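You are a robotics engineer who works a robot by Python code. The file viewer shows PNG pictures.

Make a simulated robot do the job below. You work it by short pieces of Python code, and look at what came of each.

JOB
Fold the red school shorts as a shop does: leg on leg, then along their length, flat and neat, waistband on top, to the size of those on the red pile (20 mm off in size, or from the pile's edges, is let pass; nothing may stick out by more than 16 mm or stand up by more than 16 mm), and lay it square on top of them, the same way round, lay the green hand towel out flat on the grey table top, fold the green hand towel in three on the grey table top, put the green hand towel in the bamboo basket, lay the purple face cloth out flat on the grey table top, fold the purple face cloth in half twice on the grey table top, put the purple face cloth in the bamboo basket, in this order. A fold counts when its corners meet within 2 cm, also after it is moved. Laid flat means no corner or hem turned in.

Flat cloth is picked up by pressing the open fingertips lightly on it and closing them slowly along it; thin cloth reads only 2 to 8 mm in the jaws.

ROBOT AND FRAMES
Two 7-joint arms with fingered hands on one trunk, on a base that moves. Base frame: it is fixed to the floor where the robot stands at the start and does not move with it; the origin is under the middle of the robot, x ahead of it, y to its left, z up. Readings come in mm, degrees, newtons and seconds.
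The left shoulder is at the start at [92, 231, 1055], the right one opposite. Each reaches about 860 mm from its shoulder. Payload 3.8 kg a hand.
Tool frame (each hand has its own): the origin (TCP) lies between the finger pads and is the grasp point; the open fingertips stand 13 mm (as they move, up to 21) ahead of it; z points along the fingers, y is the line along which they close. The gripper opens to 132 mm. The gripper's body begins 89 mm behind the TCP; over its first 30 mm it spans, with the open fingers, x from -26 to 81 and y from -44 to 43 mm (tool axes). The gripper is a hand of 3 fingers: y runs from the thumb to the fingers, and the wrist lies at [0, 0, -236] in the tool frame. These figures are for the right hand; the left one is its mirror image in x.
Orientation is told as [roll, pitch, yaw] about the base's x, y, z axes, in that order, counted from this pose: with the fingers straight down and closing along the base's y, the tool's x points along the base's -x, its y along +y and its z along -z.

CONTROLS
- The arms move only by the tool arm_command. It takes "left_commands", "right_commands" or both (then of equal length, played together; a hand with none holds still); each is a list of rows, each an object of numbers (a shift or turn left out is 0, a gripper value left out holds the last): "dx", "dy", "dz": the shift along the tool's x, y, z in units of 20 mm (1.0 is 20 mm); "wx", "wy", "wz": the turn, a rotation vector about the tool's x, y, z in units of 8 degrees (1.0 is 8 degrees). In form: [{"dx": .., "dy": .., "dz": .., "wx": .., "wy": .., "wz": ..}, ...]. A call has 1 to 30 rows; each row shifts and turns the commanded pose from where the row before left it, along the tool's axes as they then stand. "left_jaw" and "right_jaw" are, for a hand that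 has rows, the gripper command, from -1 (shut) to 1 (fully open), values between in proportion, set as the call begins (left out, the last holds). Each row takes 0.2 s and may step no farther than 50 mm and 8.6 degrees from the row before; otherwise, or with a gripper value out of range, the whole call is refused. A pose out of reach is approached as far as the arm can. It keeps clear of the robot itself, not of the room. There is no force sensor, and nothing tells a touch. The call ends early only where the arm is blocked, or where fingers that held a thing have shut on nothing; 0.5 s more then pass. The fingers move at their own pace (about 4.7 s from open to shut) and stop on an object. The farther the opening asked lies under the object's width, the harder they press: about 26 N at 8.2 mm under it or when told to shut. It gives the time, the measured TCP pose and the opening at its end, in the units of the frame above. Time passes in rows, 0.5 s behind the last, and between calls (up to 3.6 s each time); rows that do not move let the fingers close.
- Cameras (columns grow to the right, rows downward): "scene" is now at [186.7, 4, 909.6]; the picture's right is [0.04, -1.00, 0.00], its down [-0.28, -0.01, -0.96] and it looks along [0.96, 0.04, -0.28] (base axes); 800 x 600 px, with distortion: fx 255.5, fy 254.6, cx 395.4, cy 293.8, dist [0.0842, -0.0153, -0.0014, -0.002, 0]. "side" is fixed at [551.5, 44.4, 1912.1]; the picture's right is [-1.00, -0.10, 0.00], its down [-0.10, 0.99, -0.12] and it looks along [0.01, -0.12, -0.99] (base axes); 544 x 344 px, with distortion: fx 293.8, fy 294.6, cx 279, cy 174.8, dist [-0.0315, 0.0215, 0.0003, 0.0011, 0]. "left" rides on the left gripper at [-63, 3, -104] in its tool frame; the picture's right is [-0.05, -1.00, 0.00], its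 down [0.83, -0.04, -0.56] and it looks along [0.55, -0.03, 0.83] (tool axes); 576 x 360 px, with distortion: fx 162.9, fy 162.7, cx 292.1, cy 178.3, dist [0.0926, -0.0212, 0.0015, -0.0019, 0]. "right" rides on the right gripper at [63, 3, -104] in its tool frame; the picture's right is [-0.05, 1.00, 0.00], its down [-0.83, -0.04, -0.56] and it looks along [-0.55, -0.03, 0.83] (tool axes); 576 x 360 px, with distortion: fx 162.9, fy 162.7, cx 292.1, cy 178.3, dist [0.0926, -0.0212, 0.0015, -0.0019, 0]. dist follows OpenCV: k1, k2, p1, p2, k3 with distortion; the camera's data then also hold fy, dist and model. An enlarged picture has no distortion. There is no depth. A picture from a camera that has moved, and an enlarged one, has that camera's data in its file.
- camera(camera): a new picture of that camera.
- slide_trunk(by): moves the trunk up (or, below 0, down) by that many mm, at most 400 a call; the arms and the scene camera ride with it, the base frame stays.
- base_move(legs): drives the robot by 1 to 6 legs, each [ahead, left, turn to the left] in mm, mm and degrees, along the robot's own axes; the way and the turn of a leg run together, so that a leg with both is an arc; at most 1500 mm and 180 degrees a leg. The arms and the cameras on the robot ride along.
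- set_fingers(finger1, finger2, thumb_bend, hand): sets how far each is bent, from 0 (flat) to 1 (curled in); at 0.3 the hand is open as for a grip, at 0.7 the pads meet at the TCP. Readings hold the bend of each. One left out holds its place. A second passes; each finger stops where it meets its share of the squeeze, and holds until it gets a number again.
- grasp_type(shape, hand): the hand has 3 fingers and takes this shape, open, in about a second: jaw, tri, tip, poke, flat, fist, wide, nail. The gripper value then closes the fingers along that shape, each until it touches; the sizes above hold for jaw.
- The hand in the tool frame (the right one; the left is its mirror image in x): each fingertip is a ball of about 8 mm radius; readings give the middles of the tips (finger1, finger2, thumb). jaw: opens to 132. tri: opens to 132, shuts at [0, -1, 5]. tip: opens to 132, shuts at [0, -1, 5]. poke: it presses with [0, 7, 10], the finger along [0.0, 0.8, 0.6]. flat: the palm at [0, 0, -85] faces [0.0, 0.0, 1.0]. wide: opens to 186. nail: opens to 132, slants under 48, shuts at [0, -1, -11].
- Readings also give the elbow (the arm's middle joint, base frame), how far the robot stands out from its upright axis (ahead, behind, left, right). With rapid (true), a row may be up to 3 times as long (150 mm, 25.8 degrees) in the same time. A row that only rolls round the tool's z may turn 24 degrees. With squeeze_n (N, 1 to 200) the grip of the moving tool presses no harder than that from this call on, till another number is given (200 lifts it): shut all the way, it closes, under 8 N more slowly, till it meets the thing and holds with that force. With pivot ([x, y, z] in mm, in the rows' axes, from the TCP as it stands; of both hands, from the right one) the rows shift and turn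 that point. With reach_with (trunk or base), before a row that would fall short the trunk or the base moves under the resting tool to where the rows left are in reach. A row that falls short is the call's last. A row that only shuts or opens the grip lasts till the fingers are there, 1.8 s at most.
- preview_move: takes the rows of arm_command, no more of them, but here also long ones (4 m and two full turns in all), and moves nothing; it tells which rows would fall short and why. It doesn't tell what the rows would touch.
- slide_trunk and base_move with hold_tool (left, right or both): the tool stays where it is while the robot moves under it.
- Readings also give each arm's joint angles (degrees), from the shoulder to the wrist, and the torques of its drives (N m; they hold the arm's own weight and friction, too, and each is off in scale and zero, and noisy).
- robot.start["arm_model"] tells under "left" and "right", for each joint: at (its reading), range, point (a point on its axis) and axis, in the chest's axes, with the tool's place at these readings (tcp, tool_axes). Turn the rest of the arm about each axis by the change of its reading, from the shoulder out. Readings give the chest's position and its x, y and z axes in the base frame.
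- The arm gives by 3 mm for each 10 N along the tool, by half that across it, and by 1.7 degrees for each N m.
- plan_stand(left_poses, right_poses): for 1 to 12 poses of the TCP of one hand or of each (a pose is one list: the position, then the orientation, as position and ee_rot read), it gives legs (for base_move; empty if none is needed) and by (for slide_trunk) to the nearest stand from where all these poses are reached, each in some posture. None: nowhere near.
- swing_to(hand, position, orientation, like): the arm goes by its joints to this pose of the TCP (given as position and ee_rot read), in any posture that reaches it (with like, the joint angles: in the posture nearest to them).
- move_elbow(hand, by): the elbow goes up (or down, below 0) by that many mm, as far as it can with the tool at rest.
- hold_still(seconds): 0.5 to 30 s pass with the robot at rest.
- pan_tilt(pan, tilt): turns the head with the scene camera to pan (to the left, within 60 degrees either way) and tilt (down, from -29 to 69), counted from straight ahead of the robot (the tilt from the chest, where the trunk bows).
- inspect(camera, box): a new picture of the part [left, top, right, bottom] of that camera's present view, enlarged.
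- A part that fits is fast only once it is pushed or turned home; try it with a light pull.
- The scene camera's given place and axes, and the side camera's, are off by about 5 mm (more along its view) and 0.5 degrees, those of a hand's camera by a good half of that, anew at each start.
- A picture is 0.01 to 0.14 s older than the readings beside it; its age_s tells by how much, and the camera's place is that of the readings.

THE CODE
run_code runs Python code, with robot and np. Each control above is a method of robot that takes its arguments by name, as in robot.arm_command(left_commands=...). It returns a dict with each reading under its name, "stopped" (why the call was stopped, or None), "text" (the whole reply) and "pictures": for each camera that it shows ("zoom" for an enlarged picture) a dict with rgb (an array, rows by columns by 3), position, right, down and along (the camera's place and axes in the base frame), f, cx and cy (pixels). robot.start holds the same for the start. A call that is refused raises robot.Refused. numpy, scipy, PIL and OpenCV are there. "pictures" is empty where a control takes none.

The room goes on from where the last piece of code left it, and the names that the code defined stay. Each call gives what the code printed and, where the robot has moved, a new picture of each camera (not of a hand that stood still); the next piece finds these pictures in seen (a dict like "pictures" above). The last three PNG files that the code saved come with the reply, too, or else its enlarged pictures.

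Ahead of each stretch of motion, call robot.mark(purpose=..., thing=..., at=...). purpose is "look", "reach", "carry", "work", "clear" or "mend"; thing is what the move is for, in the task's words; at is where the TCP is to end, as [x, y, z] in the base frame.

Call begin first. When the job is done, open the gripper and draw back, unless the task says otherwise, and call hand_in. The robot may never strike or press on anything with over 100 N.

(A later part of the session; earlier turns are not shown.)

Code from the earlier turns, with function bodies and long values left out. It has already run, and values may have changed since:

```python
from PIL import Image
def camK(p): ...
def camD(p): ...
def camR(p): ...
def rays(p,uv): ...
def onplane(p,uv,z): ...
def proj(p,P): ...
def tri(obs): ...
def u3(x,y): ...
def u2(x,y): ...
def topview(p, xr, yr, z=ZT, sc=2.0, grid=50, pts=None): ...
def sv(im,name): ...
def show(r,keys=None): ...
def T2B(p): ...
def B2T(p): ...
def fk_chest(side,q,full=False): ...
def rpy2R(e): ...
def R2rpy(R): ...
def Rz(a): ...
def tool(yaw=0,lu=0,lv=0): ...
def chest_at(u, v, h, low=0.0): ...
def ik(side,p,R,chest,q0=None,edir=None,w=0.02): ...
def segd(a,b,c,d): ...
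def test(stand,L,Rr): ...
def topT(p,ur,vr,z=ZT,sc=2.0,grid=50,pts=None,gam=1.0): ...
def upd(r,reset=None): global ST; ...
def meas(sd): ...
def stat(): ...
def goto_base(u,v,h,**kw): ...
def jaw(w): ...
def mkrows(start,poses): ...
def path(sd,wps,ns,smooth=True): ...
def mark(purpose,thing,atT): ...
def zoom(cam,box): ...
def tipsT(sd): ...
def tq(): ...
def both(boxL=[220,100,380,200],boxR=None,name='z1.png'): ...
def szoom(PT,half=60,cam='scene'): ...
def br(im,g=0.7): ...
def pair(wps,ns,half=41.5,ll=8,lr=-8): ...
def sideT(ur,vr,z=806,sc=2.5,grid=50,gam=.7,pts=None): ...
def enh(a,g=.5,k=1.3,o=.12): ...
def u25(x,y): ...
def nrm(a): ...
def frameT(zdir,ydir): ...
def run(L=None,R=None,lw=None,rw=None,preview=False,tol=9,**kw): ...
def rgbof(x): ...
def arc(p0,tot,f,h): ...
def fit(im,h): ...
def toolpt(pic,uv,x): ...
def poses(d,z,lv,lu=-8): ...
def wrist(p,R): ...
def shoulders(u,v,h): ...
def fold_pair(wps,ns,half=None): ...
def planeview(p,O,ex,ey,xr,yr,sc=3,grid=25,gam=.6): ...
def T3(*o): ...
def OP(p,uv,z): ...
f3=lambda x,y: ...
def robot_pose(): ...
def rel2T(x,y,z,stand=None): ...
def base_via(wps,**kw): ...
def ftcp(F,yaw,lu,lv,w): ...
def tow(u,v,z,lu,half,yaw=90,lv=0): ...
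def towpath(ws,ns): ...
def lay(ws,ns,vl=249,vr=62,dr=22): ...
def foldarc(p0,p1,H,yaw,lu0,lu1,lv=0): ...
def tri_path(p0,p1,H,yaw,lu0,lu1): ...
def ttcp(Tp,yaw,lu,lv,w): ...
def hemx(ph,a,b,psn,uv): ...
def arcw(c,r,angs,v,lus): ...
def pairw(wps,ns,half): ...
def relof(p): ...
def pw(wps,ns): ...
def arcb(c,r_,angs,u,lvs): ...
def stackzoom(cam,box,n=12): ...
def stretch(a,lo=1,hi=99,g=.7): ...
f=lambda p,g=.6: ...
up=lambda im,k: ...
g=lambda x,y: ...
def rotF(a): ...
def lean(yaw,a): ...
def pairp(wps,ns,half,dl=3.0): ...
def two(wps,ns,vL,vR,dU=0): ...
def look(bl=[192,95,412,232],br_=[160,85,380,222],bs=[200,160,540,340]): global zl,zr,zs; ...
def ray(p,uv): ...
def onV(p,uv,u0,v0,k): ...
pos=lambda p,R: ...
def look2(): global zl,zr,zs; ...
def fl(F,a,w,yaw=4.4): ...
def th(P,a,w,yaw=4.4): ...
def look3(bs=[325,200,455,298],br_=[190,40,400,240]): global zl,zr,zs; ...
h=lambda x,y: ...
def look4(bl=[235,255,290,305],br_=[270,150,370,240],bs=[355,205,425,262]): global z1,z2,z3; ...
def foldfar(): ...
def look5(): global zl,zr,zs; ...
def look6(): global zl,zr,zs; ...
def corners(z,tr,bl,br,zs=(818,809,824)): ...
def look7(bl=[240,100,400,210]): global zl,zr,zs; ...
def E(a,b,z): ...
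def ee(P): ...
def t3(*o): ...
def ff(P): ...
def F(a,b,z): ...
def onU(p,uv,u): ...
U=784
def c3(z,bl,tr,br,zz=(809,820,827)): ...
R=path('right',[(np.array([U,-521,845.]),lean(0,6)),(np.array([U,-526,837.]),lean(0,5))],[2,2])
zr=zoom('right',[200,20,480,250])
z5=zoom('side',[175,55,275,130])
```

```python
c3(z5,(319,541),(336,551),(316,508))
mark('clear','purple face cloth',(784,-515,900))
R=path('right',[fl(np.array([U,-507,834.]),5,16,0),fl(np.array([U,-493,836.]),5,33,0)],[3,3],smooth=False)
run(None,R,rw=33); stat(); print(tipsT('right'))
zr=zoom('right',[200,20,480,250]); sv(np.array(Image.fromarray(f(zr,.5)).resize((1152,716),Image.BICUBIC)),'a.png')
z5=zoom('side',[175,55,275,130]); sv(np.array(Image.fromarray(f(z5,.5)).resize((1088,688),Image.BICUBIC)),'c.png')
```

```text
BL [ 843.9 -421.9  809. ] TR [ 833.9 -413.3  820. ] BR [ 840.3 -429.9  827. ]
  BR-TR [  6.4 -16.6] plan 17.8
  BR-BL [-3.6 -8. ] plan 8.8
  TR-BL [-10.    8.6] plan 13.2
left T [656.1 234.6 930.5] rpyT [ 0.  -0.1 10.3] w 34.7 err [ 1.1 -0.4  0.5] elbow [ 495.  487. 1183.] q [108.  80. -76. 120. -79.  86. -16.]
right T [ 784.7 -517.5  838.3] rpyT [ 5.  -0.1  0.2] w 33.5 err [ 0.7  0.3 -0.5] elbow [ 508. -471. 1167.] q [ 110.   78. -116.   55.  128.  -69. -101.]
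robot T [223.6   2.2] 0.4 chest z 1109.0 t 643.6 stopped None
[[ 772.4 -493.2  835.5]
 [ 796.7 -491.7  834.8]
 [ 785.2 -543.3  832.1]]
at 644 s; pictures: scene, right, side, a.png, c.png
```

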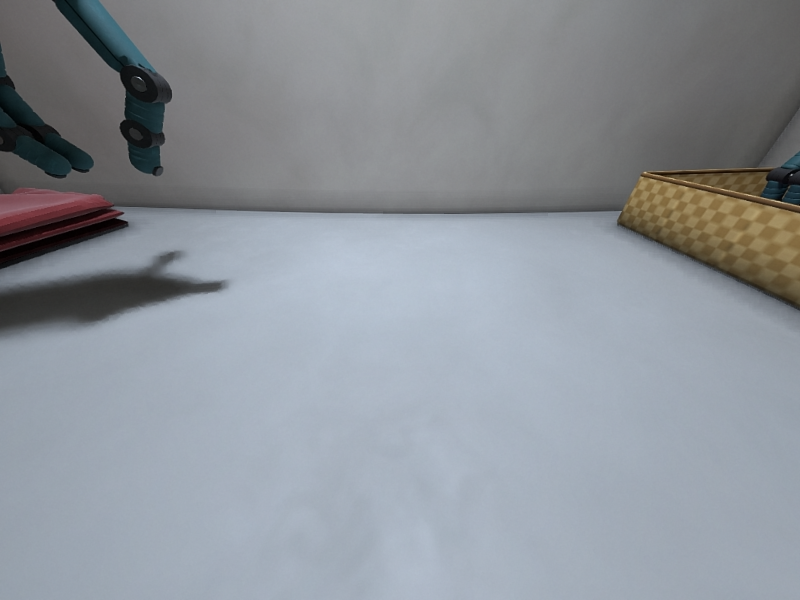

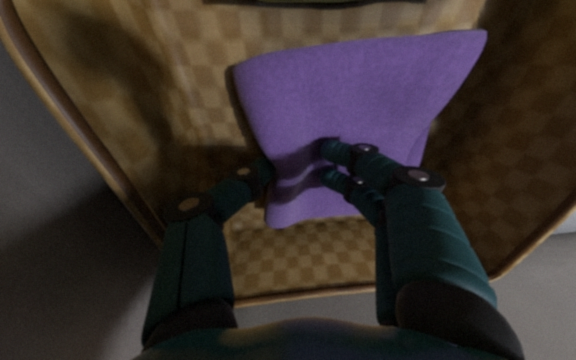

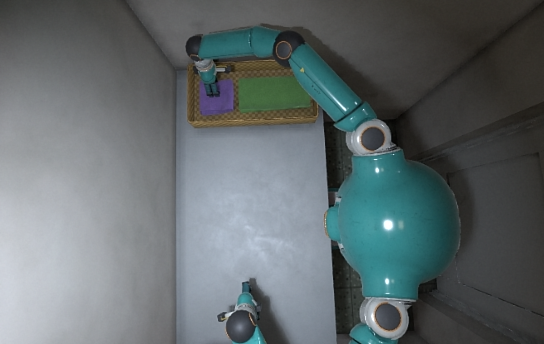

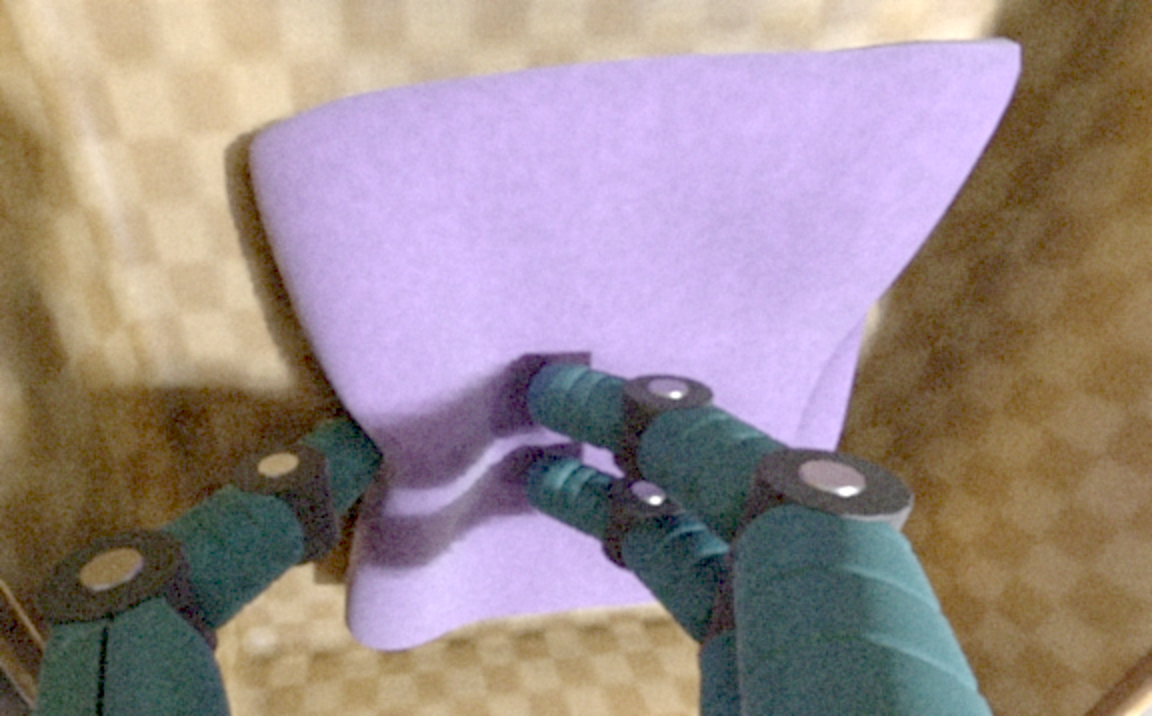

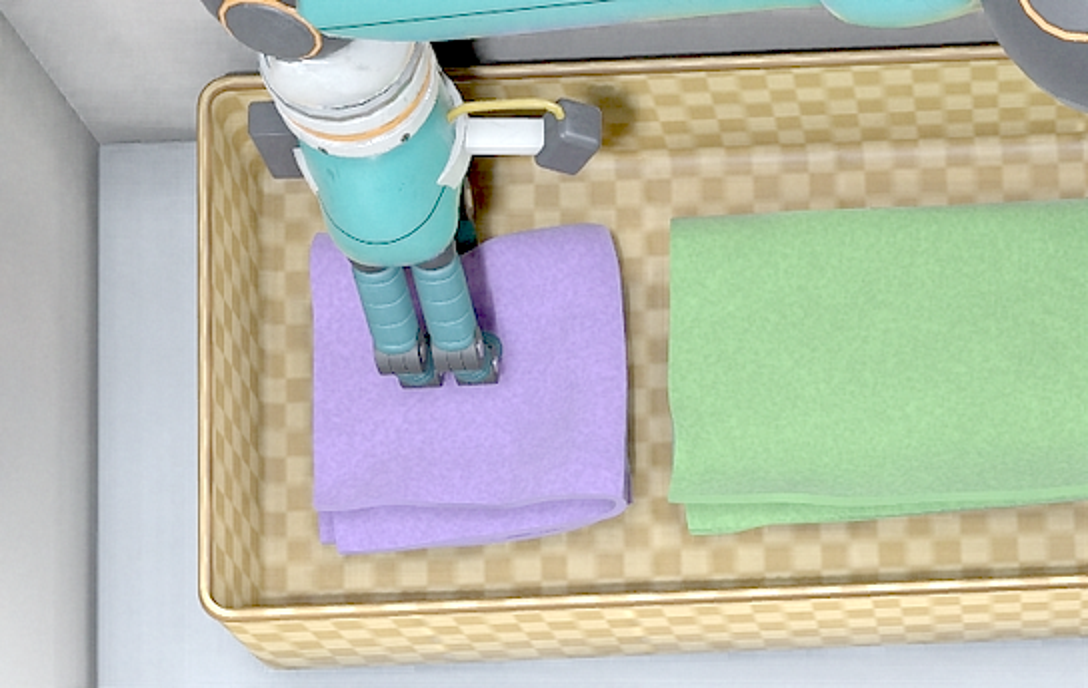

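```python
R=path('right',[(np.array([U,-522,844.]),lean(0,5)),(np.array([U,-521,872.]),lean(0,5)),(np.array([U+18,-490,895.]),lean(0,6))],[2,3,3])
run(None,R); stat(); print(tipsT('right'))
zr=zoom('right',[200,20,480,250]); sv(np.array(Image.fromarray(f(zr,.5)).resize((1152,716),Image.BICUBIC)),'a.png')
z5=zoom('side',[175,55,275,130]); sv(np.array(Image.fromarray(f(z5,.5)).resize((1088,688),Image.BICUBIC)),'c.png')
```

```text
left T [656.1 234.5 930.5] rpyT [ 0.  -0.1 10.3] w 34.7 err [ 1.1 -0.5  0.5] elbow [ 495.  487. 1183.] q [108.  80. -76. 120. -79.  86. -16.]
right T [ 802.5 -490.1  894.8] rpyT [ 5.8 -0.1 -0.1] w 33.4 err [ 0.5 -0.1 -0.2] elbow [ 514. -459. 1191.] q [ 117.   77. -116.   54.  128.  -76.  -97.]
robot T [223.6   2.2] 0.4 chest z 1109.8 t 645.7 stopped None
[[ 790.4 -465.6  892.3]
 [ 814.7 -464.2  891.6]
 [ 802.9 -515.7  888.3]]
at 646 s; pictures: scene, right, side, a.png, c.png
```

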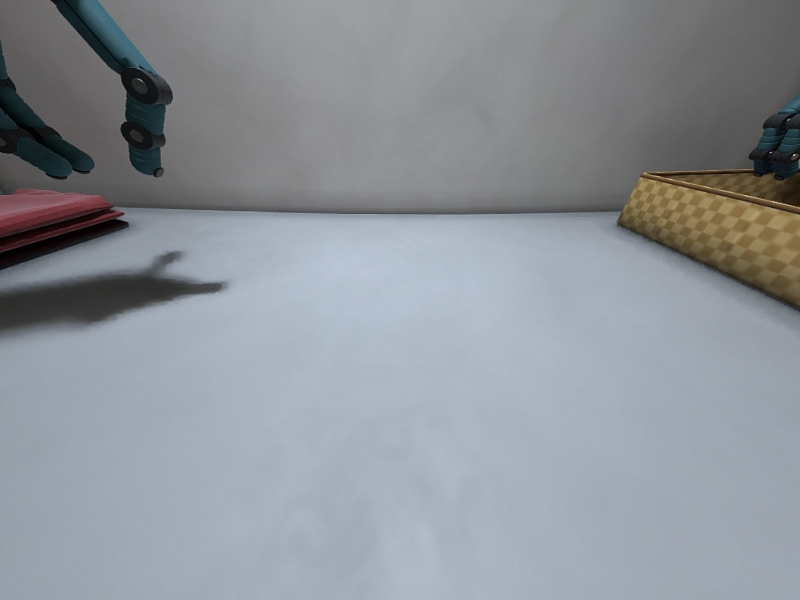

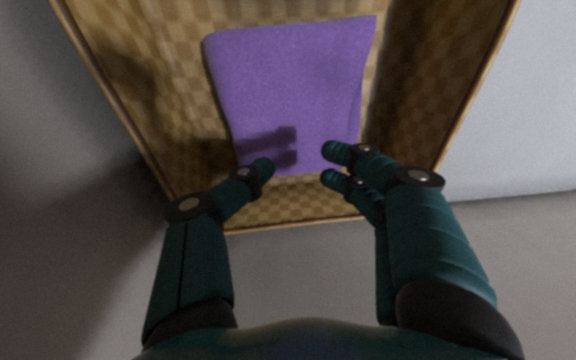

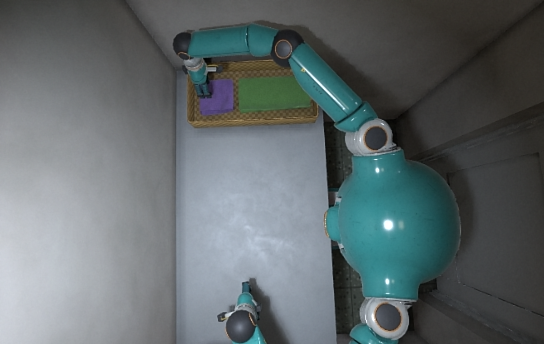

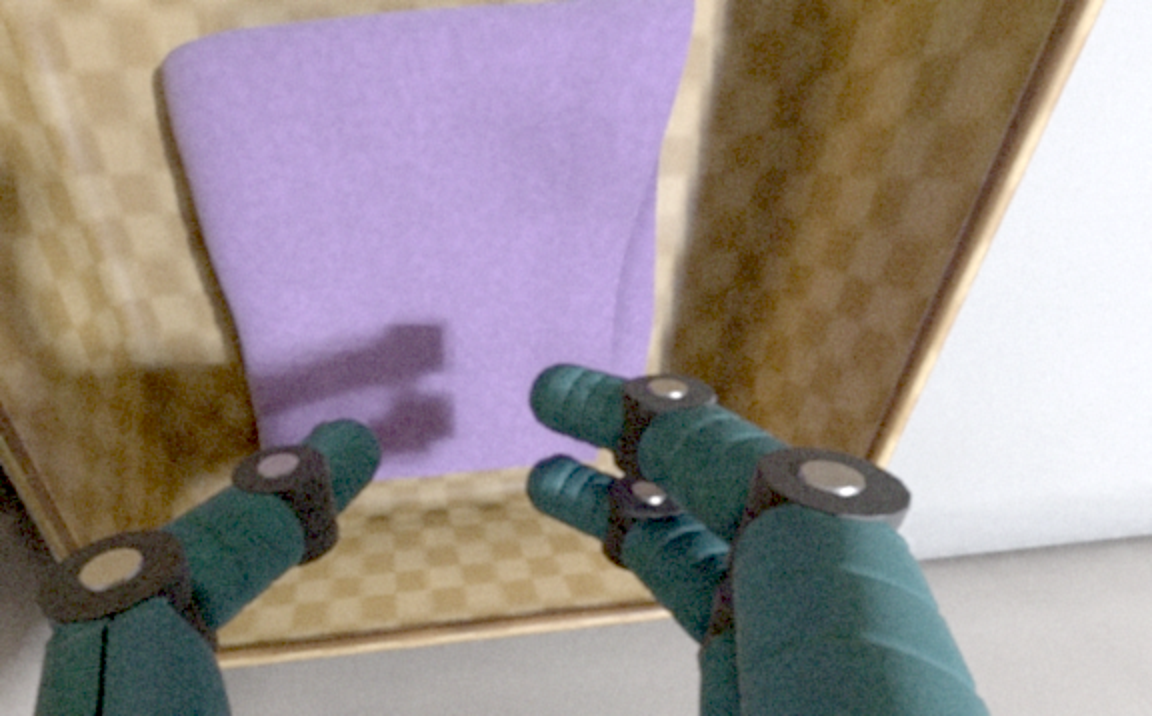

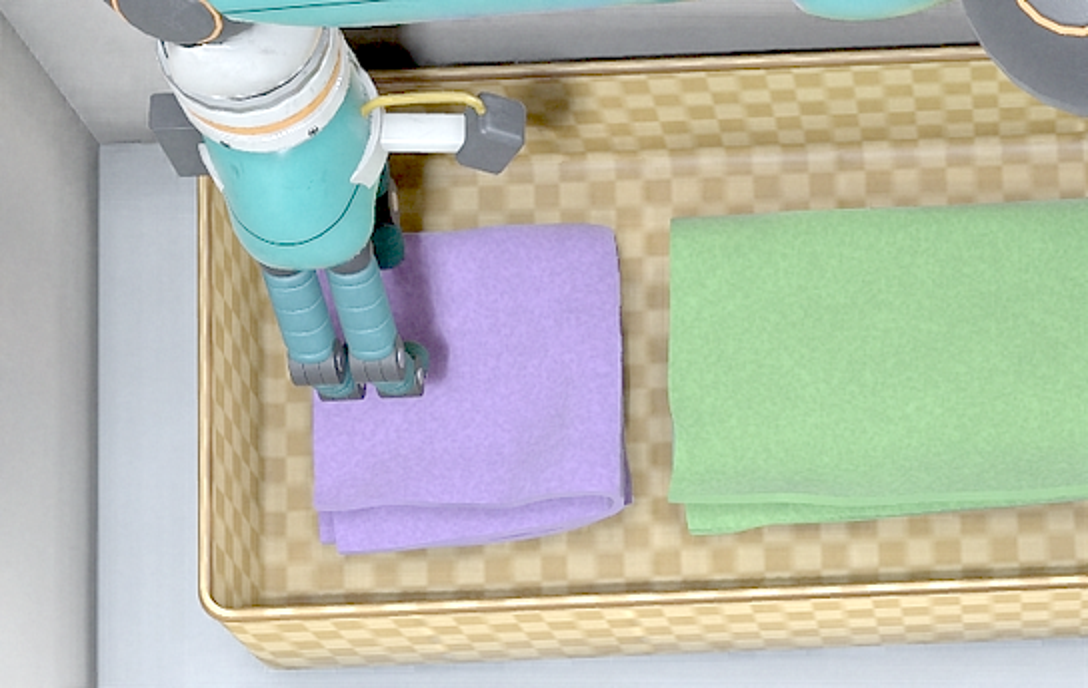

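```python
z6=zoom('side',[190,102,230,127]); sv(np.array(Image.fromarray(f(z6,.5)).resize((1088,688),Image.BICUBIC)),'c.png')
zr2=zoom('right',[310,120,400,190]); sv(np.array(Image.fromarray(f(zr2,.5)).resize((1152,716),Image.BICUBIC)),'a.png')
c3(z5,(321,544),(338,554),(314,513))
print('BR tri',T3((z5,h(314,513)),(zr,h(597,458))))
```

```text
BL [ 843.1 -420.5  809. ] TR [ 833. -412.  820.] BR [ 841.1 -427.8  827. ]
  BR-TR [  8.1 -15.8] plan 17.8
  BR-BL [-2.  -7.3] plan 7.6
  TR-BL [-10.1   8.5] plan 13.2
BR tri (array([ 841., -426.,  836.]), [2.1, 2.1])
at 646 s; pictures: c.png, a.png
```

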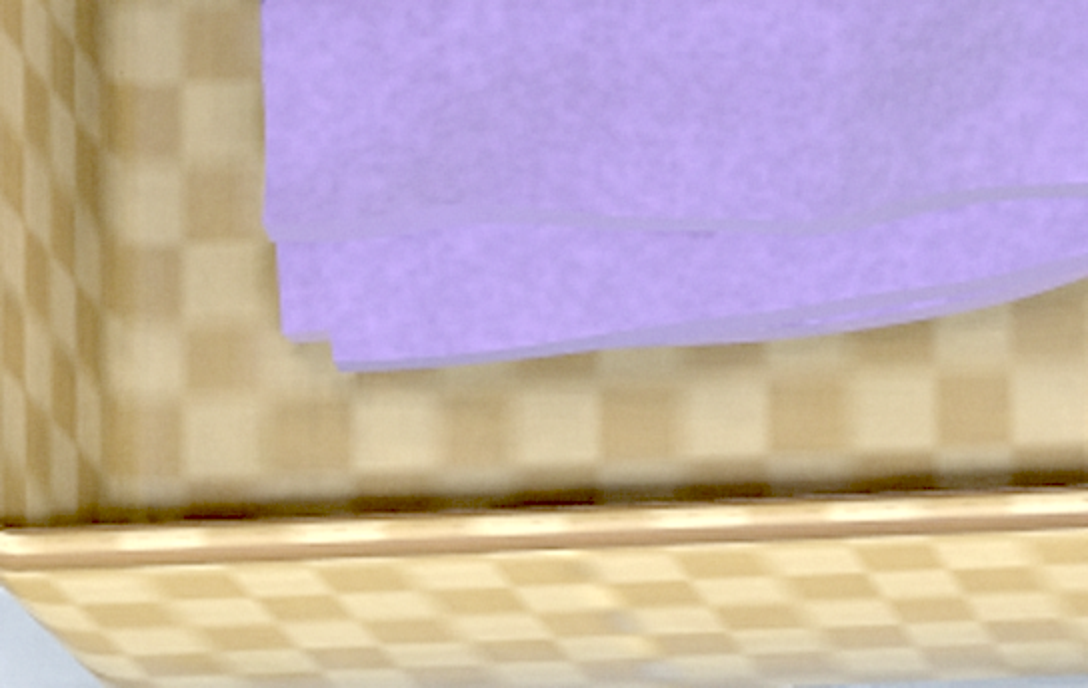

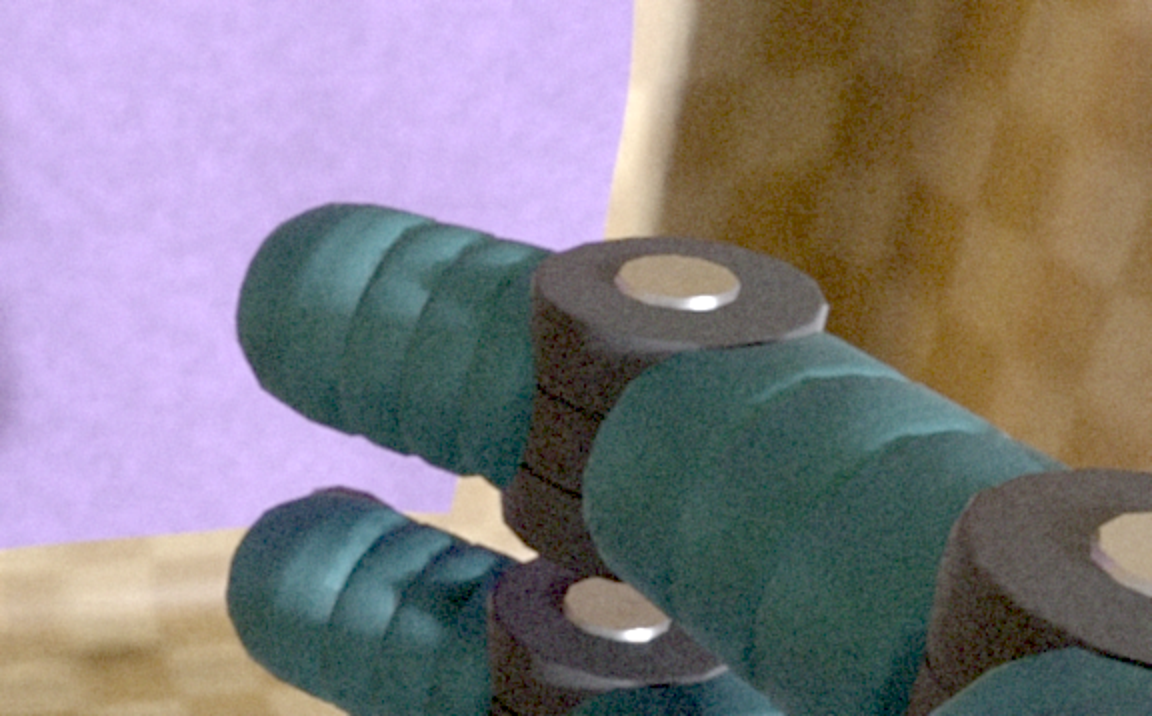

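```python
tp=tipsT('right')
for t in tp: print(t,'side px',proj(z5,T2B(t))*2,'right px',proj(zr,T2B(t))*2)
print('thumb seen side',OP(z5,h(388,250),tp[2][2]-3)[0],'near finger',OP(z5,h(408,362),tp[0][2]-3)[0])
print('right cam: near finger',OP(zr,h(568,400),tp[0][2])[0],'thumb',OP(zr,h(345,452),tp[2][2])[0])
for z in (826,830,834): print(z,'BR by right cam',OP(zr,h(597,458),z)[0])
print('left floor edge (shadow)',OP(zr,h(690,250),805.5)[0],'left rim inner',OP(zr,h(965,240),875)[0],OP(zr,h(880,440),875)[0])
print('nose',OP(z5,h(420,233),830)[0],OP(z5,h(600,225),825)[0],'near-left',OP(z5,h(632,503),809)[0])
# colour-enhanced corner
im=z6['rgb'].astype(float); g=im.mean(2); 
import cv2
g=cv2.GaussianBlur(im[:,:,2]-im[:,:,1]*0.0,(0,0),1.2)
sub=g[60:200,110:330]; lo,hi=np.percentile(sub[sub>np.percentile(sub,45)],[2,99.5])
sv(np.dstack([cv2.resize(np.clip((sub-lo)/(hi-lo),0,1)*255,None,fx=5,fy=5,interpolation=cv2.INTER_CUBIC).clip(0,255).astype(np.uint8)]*3),'b.png')
```

```text
[ 790.4 -465.6  892.3] side px [[396.8 360.2]] right px [[541.  399.5]]
[ 814.7 -464.2  891.6] side px [[336.1 366.6]] right px [[539.9 487.7]]
[ 802.9 -515.7  888.3] side px [[366.5 245.8]] right px [[325.1 460.5]]
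thumb seen side [ 795.  -515.1  885.3] near finger [ 786.6 -465.9  889.3]
right cam: near finger [ 791.1 -459.4  892.3] thumb [ 801.1 -510.8  888.3]
826 BR by right cam [ 849.3 -421.8  826. ]
830 BR by right cam [ 846.7 -423.5  830. ]
834 BR by right cam [ 844.2 -425.3  834. ]
left floor edge (shadow) [ 779.3 -388.9  805.5] left rim inner [ 767.6 -360.   875. ] [ 821.7 -357.7  875. ]
nose [ 794.4 -548.   830. ] [ 718.7 -550.8  825. ] near-left [ 710.2 -433.1  809. ]
at 646 s; pictures: b.png
```

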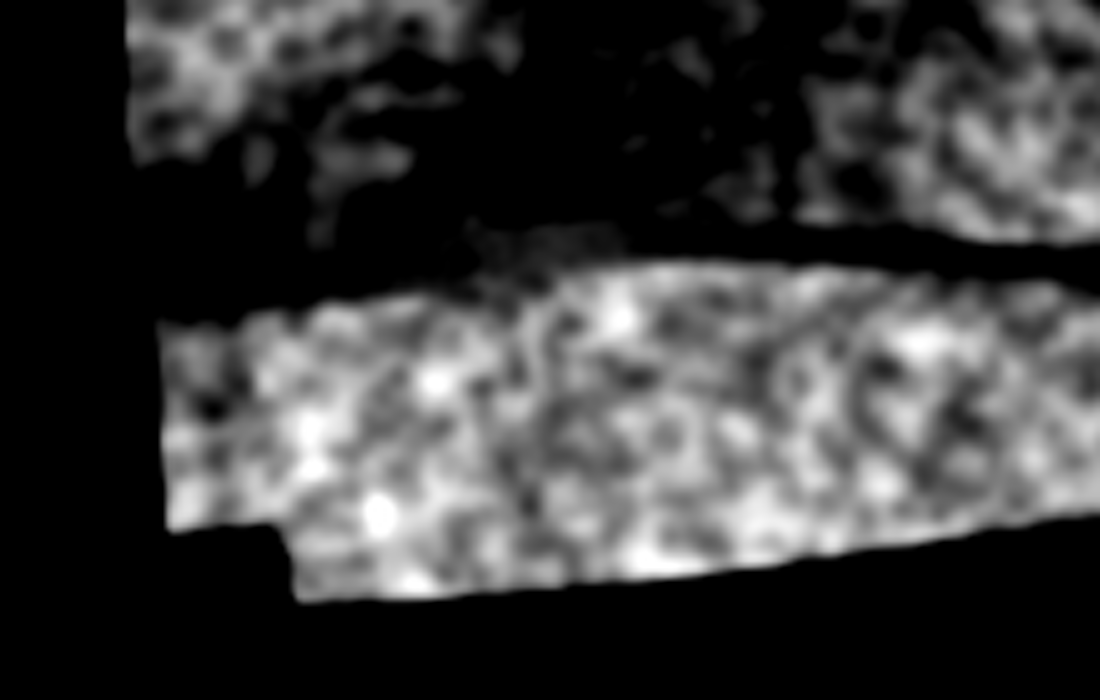

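```python
Rb=tool(0,-4,-12)
mark('work','purple face cloth',(825,-447,836))
R=path('right',[(np.array([818,-468,872.]),Rb),(np.array([830,-457,848.]),Rb)],[4,3])
run(None,R,rw=0); stat(); print(tipsT('right'))
zr=zoom('right',[200,70,440,220]); sv(np.array(Image.fromarray(f(zr,.5)).resize((1152,716),Image.BICUBIC)),'a.png')
z5=zoom('side',[180,80,250,130]); sv(np.array(Image.fromarray(f(z5,.5)).resize((1088,688),Image.BICUBIC)),'c.png')
```

```text
left T [656.1 234.5 930.8] rpyT [ 0.  -0.1 10.3] w 34.7 err [ 1.1 -0.5  0.8] elbow [ 496.  487. 1184.] q [108.  80. -76. 120. -79.  86. -16.]
right T [ 830.4 -457.3  846.9] rpyT [11.8 -3.9 -0.3] w 0.0 err [ 0.4 -0.3 -1.1] elbow [ 533. -448. 1160.] q [ 109.   72. -114.   50.  136.  -69. -101.]
robot T [223.6   2.2] 0.4 chest z 1110.0 t 647.6 stopped None
[[ 818.7 -452.4  843.3]
 [ 841.8 -452.6  844.5]
 [ 831.3 -460.   843.4]]
at 648 s; pictures: scene, right, side, a.png, c.png
```

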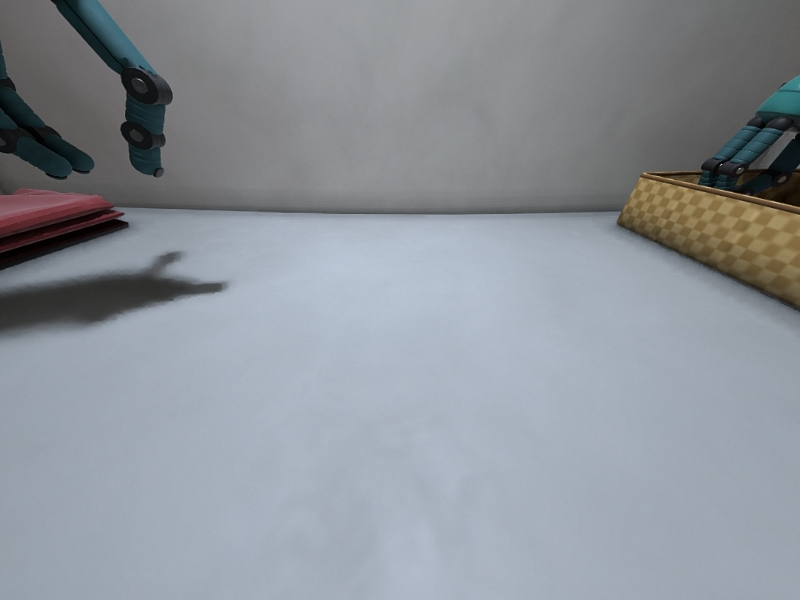

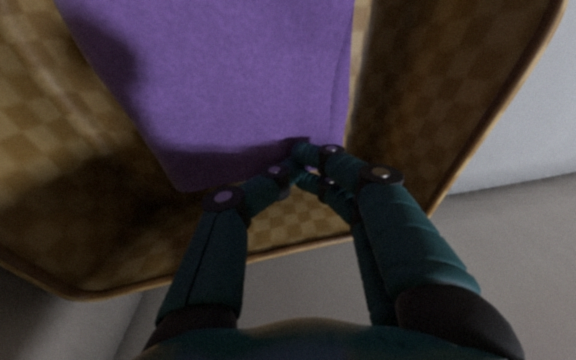

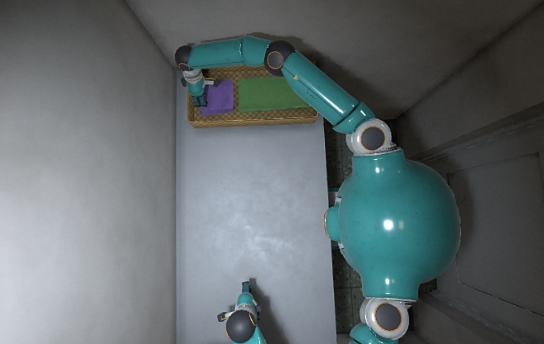

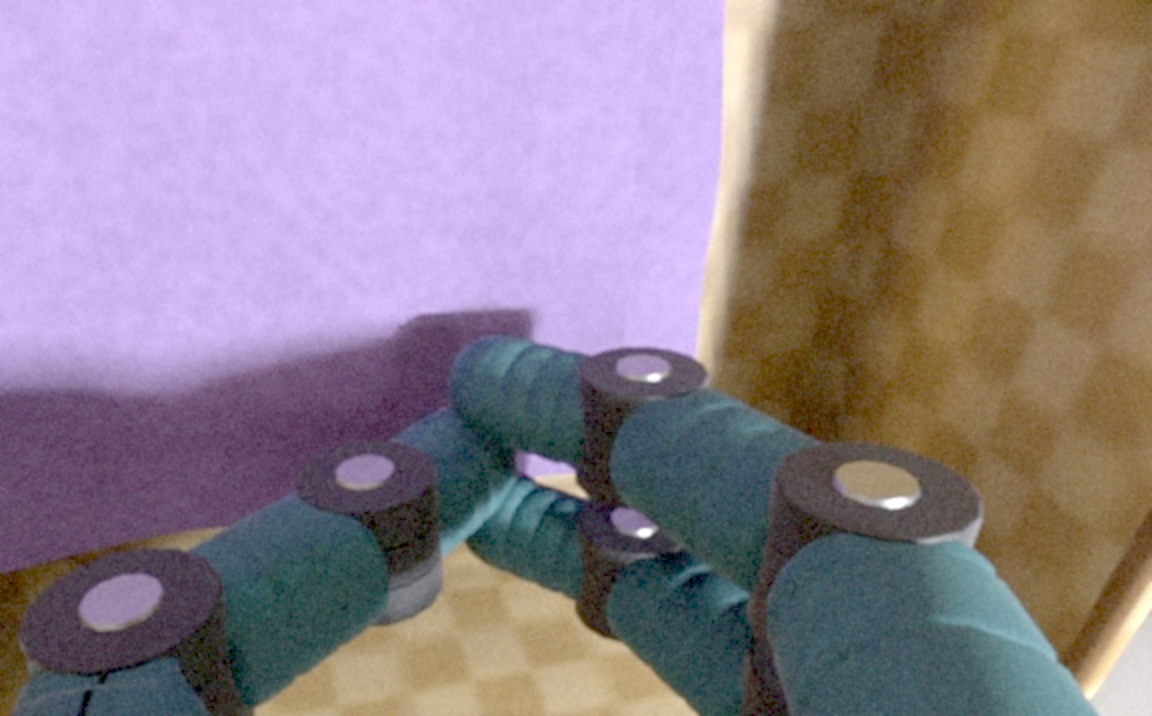

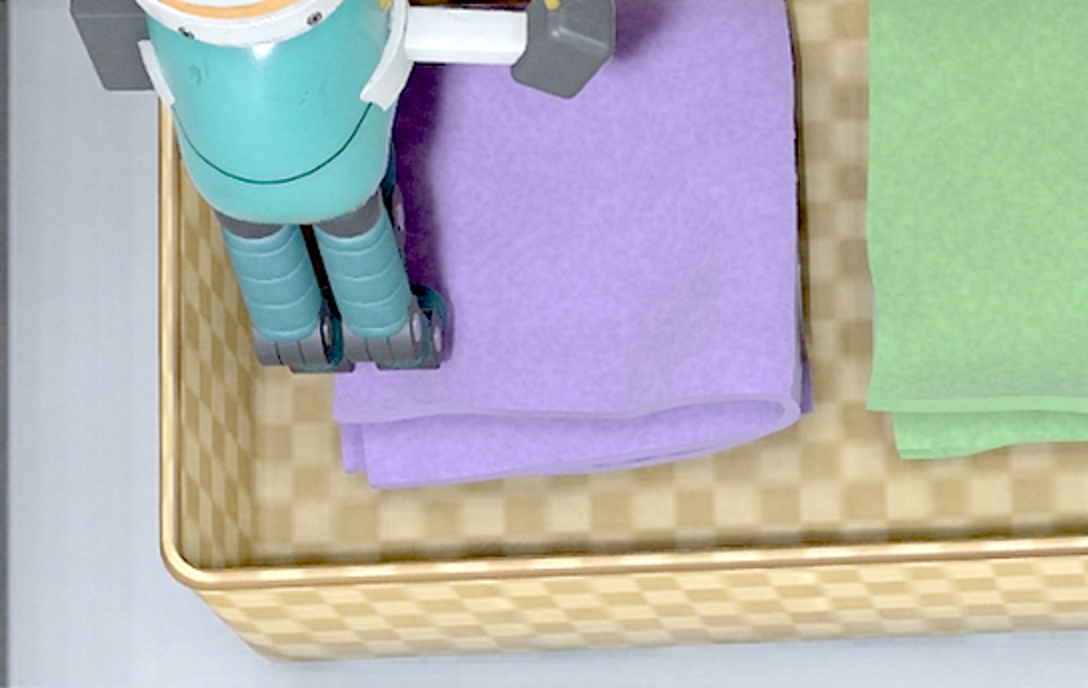

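```python
c3(z5,(344,471),(371,487),(334,418))
R=path('right',[(np.array([829,-457,838.5]),Rb),(np.array([822,-447,838.5]),Rb)],[2,4],smooth=False)
run(None,R); stat(); print(tipsT('right'))
zr=zoom('right',[200,70,440,220]); sv(np.array(Image.fromarray(f(zr,.5)).resize((1152,716),Image.BICUBIC)),'a.png')
z5=zoom('side',[180,80,250,130]); sv(np.array(Image.fromarray(f(z5,.5)).resize((1088,688),Image.BICUBIC)),'c.png')
```

```text
BL [ 843.1 -420.5  809. ] TR [ 832.7 -411.7  820. ] BR [ 841.  -429.6  827. ]
  BR-TR [  8.3 -17.9] plan 19.7
  BR-BL [-2.1 -9.1] plan 9.3
  TR-BL [-10.4   8.8] plan 13.6
left T [656.  234.6 930.5] rpyT [ 0.  -0.1 10.3] w 34.7 err [ 1.  -0.4  0.5] elbow [ 495.  487. 1183.] q [108.  80. -76. 120. -79.  86. -16.]
right T [ 822.2 -446.6  837.6] rpyT [11.8 -3.8 -0.3] w 0.0 err [ 0.2  0.4 -0.9] elbow [ 526. -455. 1164.] q [ 110.   74. -114.   56.  134.  -66.  -98.]
robot T [223.6   2.2] 0.4 chest z 1110.0 t 649.1 stopped None
[[ 809.7 -442.7  833.4]
 [ 834.4 -443.1  835.8]
 [ 823.1 -449.2  834.1]]
at 649 s; pictures: scene, right, side, a.png, c.png
```

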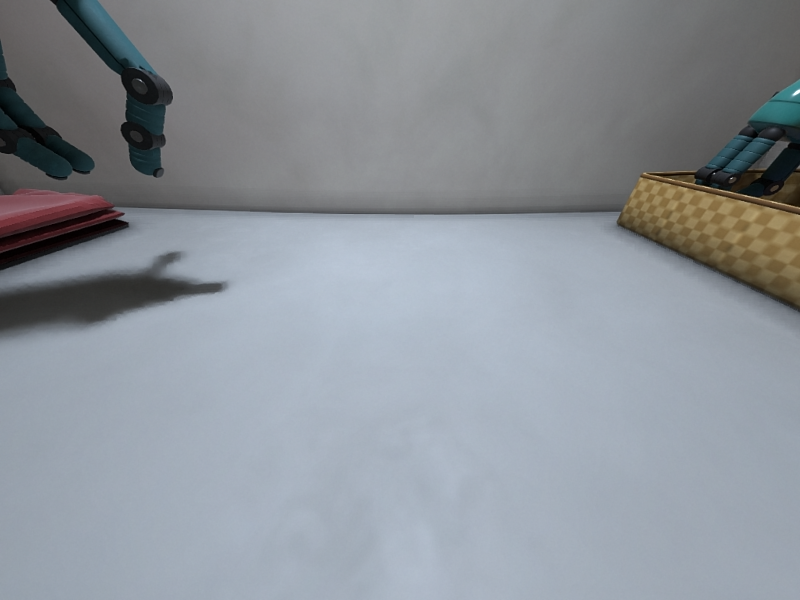

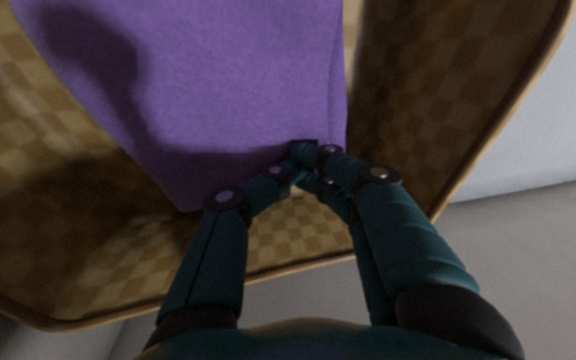

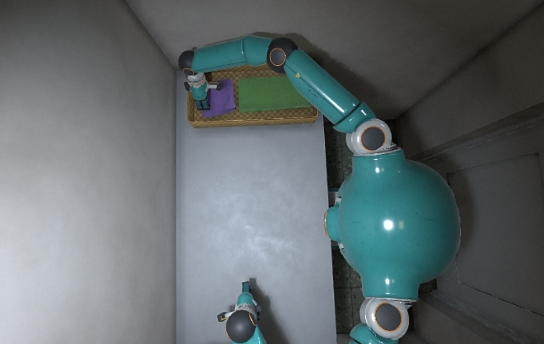

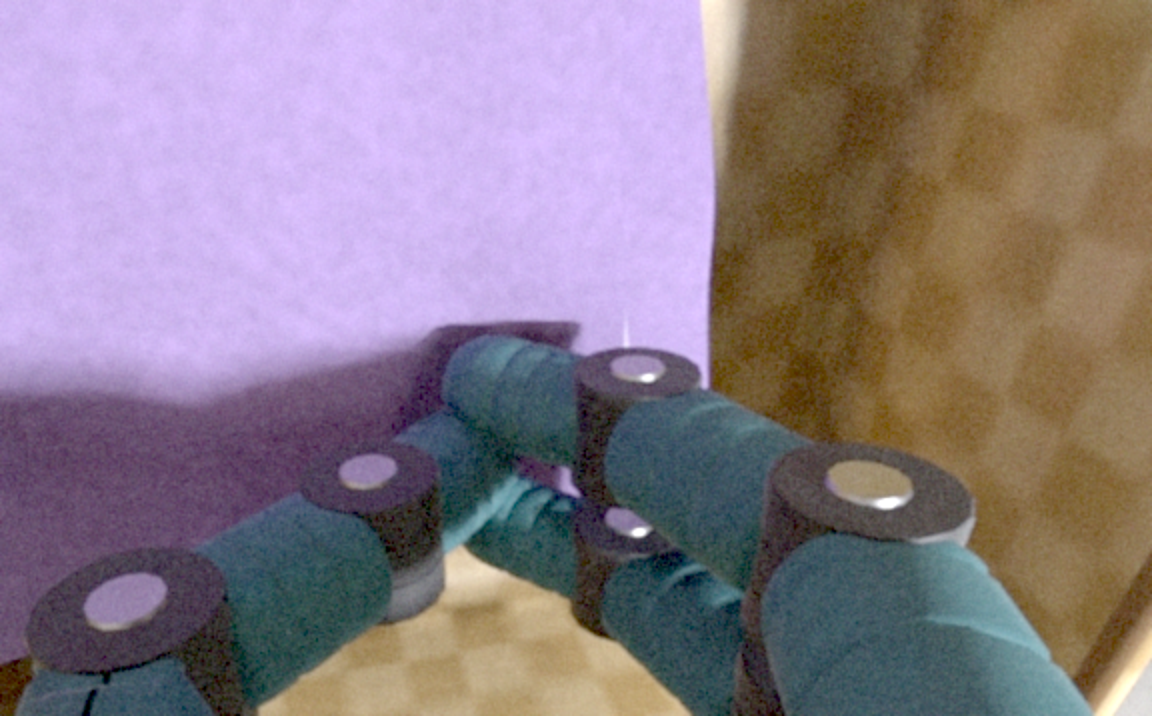

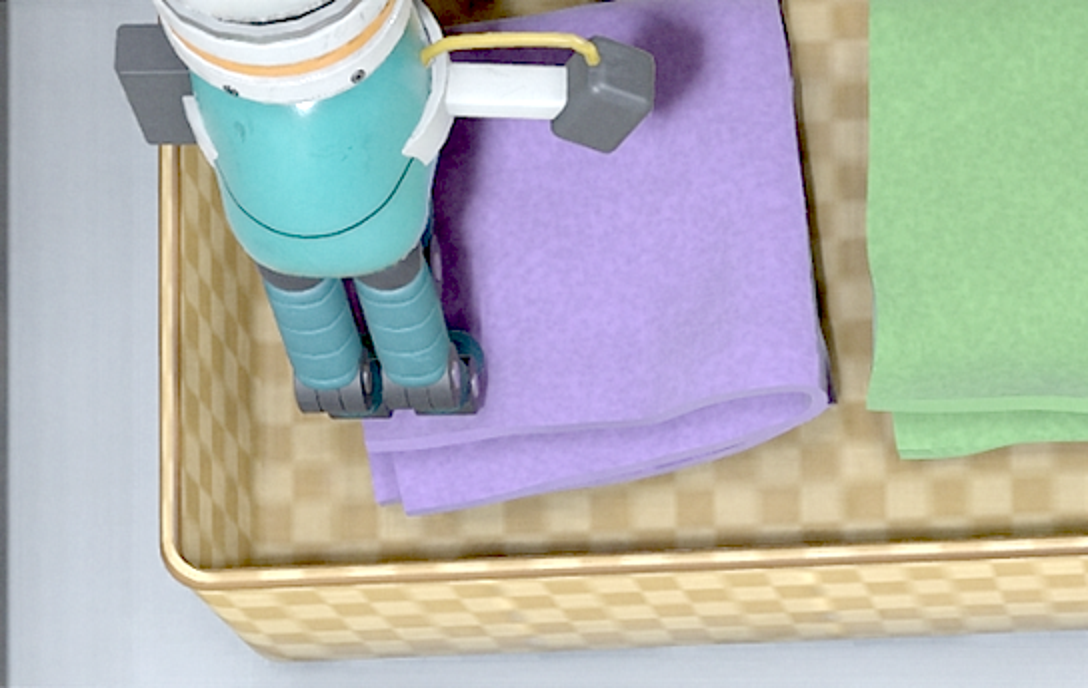

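```python
c3(z5,(377,503),(407,514),(366,450),(809,819,824))
Rc=tool(0,-2,-16)
mark('work','purple face cloth',(772,-428,837))
R=path('right',[(np.array([822,-447,851.]),Rb),(np.array([792,-452,858.]),Rc),(np.array([767,-455,850.]),Rc),(np.array([766,-455,837.]),Rc)],[2,2,2,2])
run(None,R)
R=path('right',[(np.array([771,-433,837.]),Rc)],[5])
run(None,R); stat(); print(tipsT('right'))
zr=zoom('right',[200,20,480,220]); sv(np.array(Image.fromarray(f(zr,.5)).resize((1152,716),Image.BICUBIC)),'a.png')
z5=zoom('side',[180,80,250,130]); sv(np.array(Image.fromarray(f(z5,.5)).resize((1088,688),Image.BICUBIC)),'c.png')
```

```text
BL [ 833.8 -410.7  809. ] TR [ 822.9 -403.8  819. ] BR [ 832.9 -421.   824. ]
  BR-TR [ 10.  -17.2] plan 19.9
  BR-BL [ -0.9 -10.3] plan 10.3
  TR-BL [-10.9   6.9] plan 12.9
left T [656.1 234.6 930.5] rpyT [ 0.  -0.1 10.3] w 34.7 err [ 1.1 -0.4  0.5] elbow [ 495.  487. 1184.] q [108.  80. -76. 120. -79.  86. -16.]
right T [ 771.9 -432.5  836.9] rpyT [16.  -2.  -0.5] w 0.0 err [ 0.9  0.5 -0.1] elbow [ 487. -485. 1178.] q [ 110.   83. -114.   71.  133.  -63.  -95.]
robot T [223.6   2.2] 0.4 chest z 1110.5 t 652.5 stopped None
[[ 759.5 -428.7  832.6]
 [ 784.  -428.9  834.9]
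 [ 772.6 -434.9  833.2]]
at 653 s; pictures: scene, right, side, a.png, c.png
```

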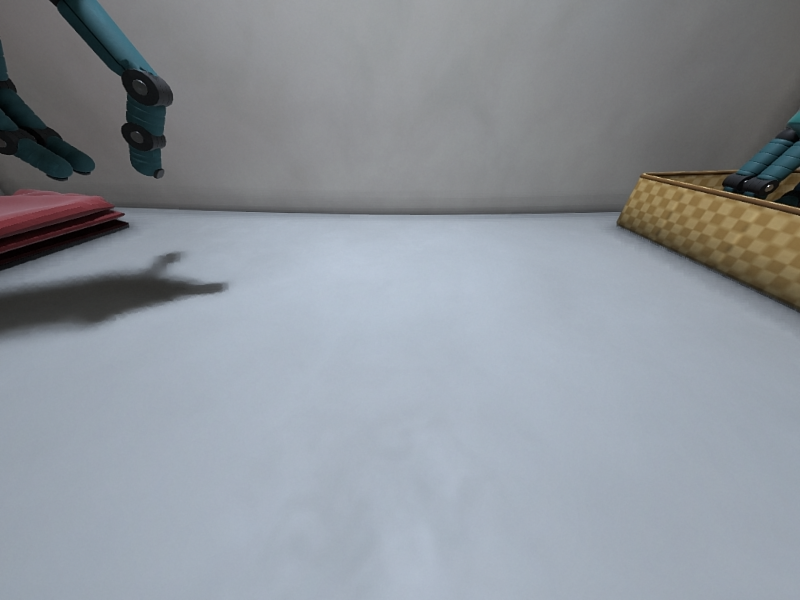

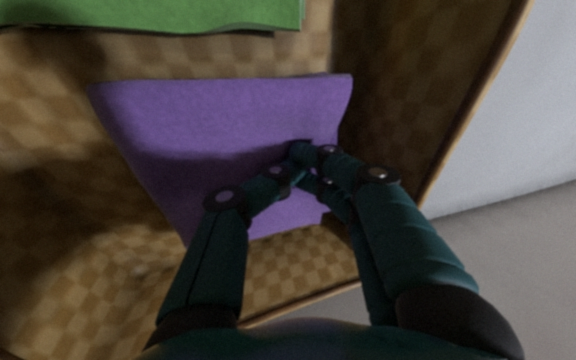

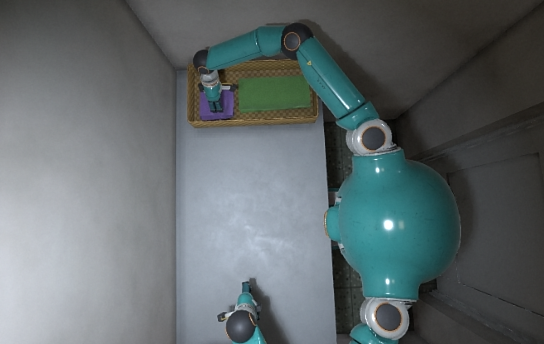

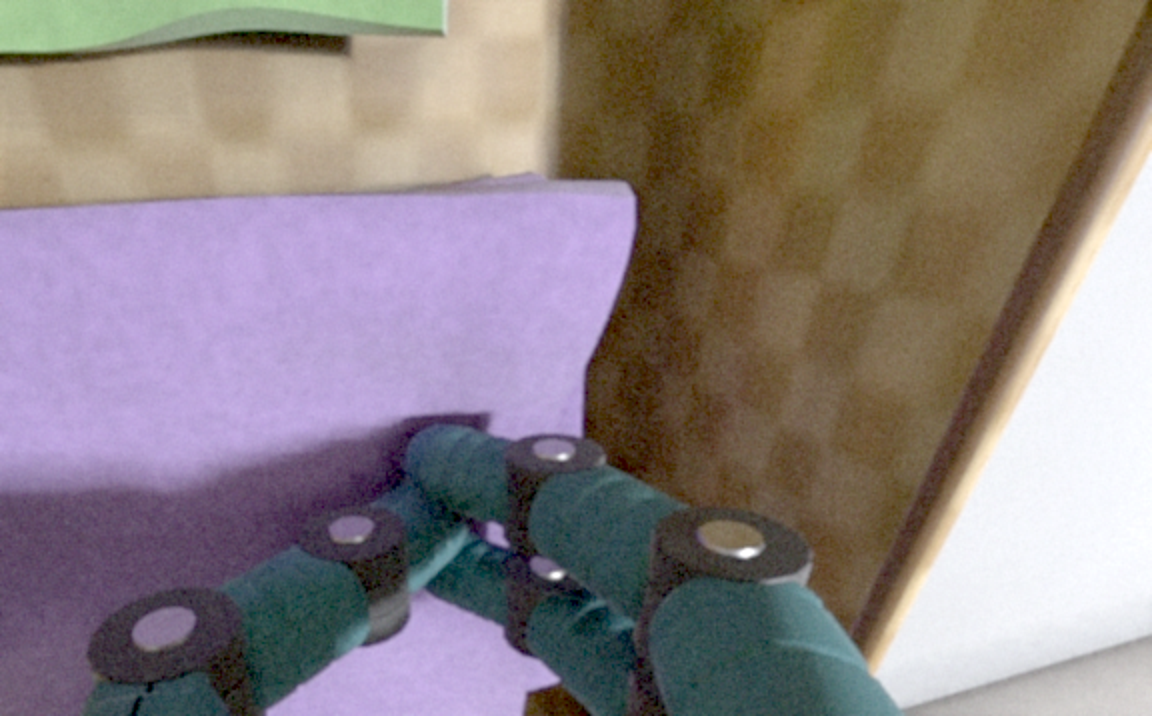

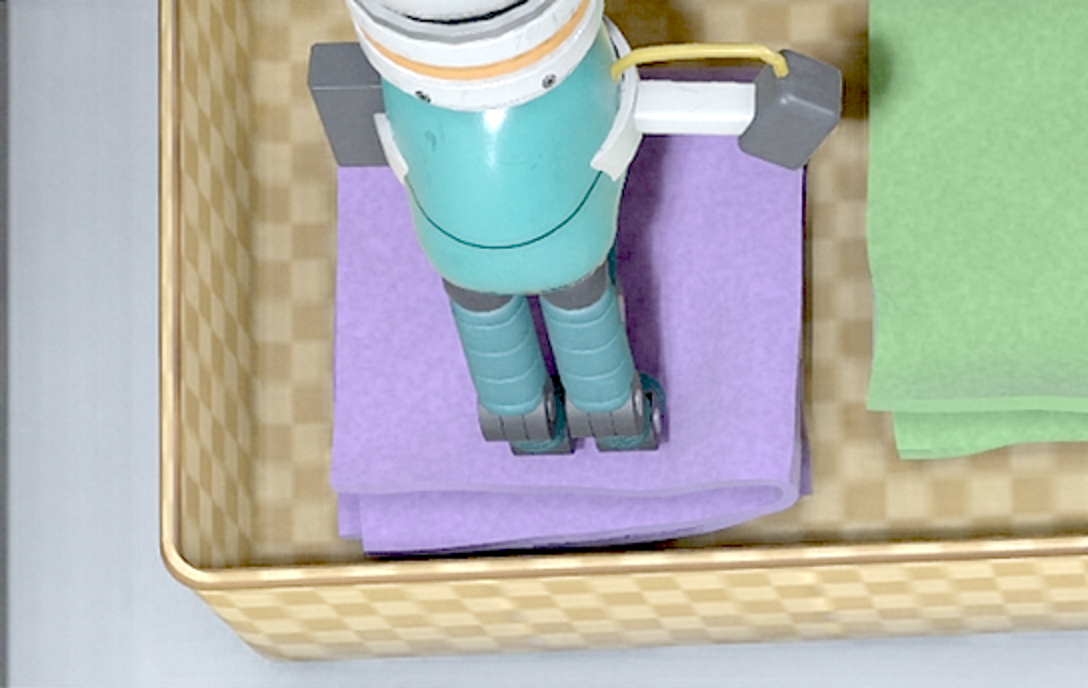

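```python
c3(z5,(340,536),(363,553),(331,488),(809,820,827))
R=path('right',[(np.array([772,-417,837.]),Rc)],[4])
run(None,R); stat()
zr=zoom('right',[270,130,430,280]); sv(np.array(Image.fromarray(f(zr,.4)).resize((1152,716),Image.BICUBIC)),'a.png')
z5=zoom('side',[180,80,250,130]); sv(np.array(Image.fromarray(f(z5,.5)).resize((1088,688),Image.BICUBIC)),'c.png')
```

```text
BL [ 844.4 -401.5  809. ] TR [ 835.1 -392.7  820. ] BR [ 842.  -409.4  827. ]
  BR-TR [  6.9 -16.7] plan 18.1
  BR-BL [-2.4 -7.9] plan 8.3
  TR-BL [-9.3  8.8] plan 12.8
left T [656.  234.6 930.5] rpyT [ 0.  -0.1 10.3] w 34.7 err [ 1.  -0.4  0.5] elbow [ 495.  487. 1184.] q [108.  80. -76. 120. -79.  86. -16.]
right T [ 772.4 -417.3  837.1] rpyT [16.1 -2.  -0.5] w 0.0 err [ 0.4 -0.3  0.1] elbow [ 488. -484. 1180.] q [ 111.   83. -113.   73.  132.  -62.  -92.]
robot T [223.6   2.2] 0.4 chest z 1110.5 t 653.6 stopped None
at 654 s; pictures: scene, right, side, a.png, c.png
```

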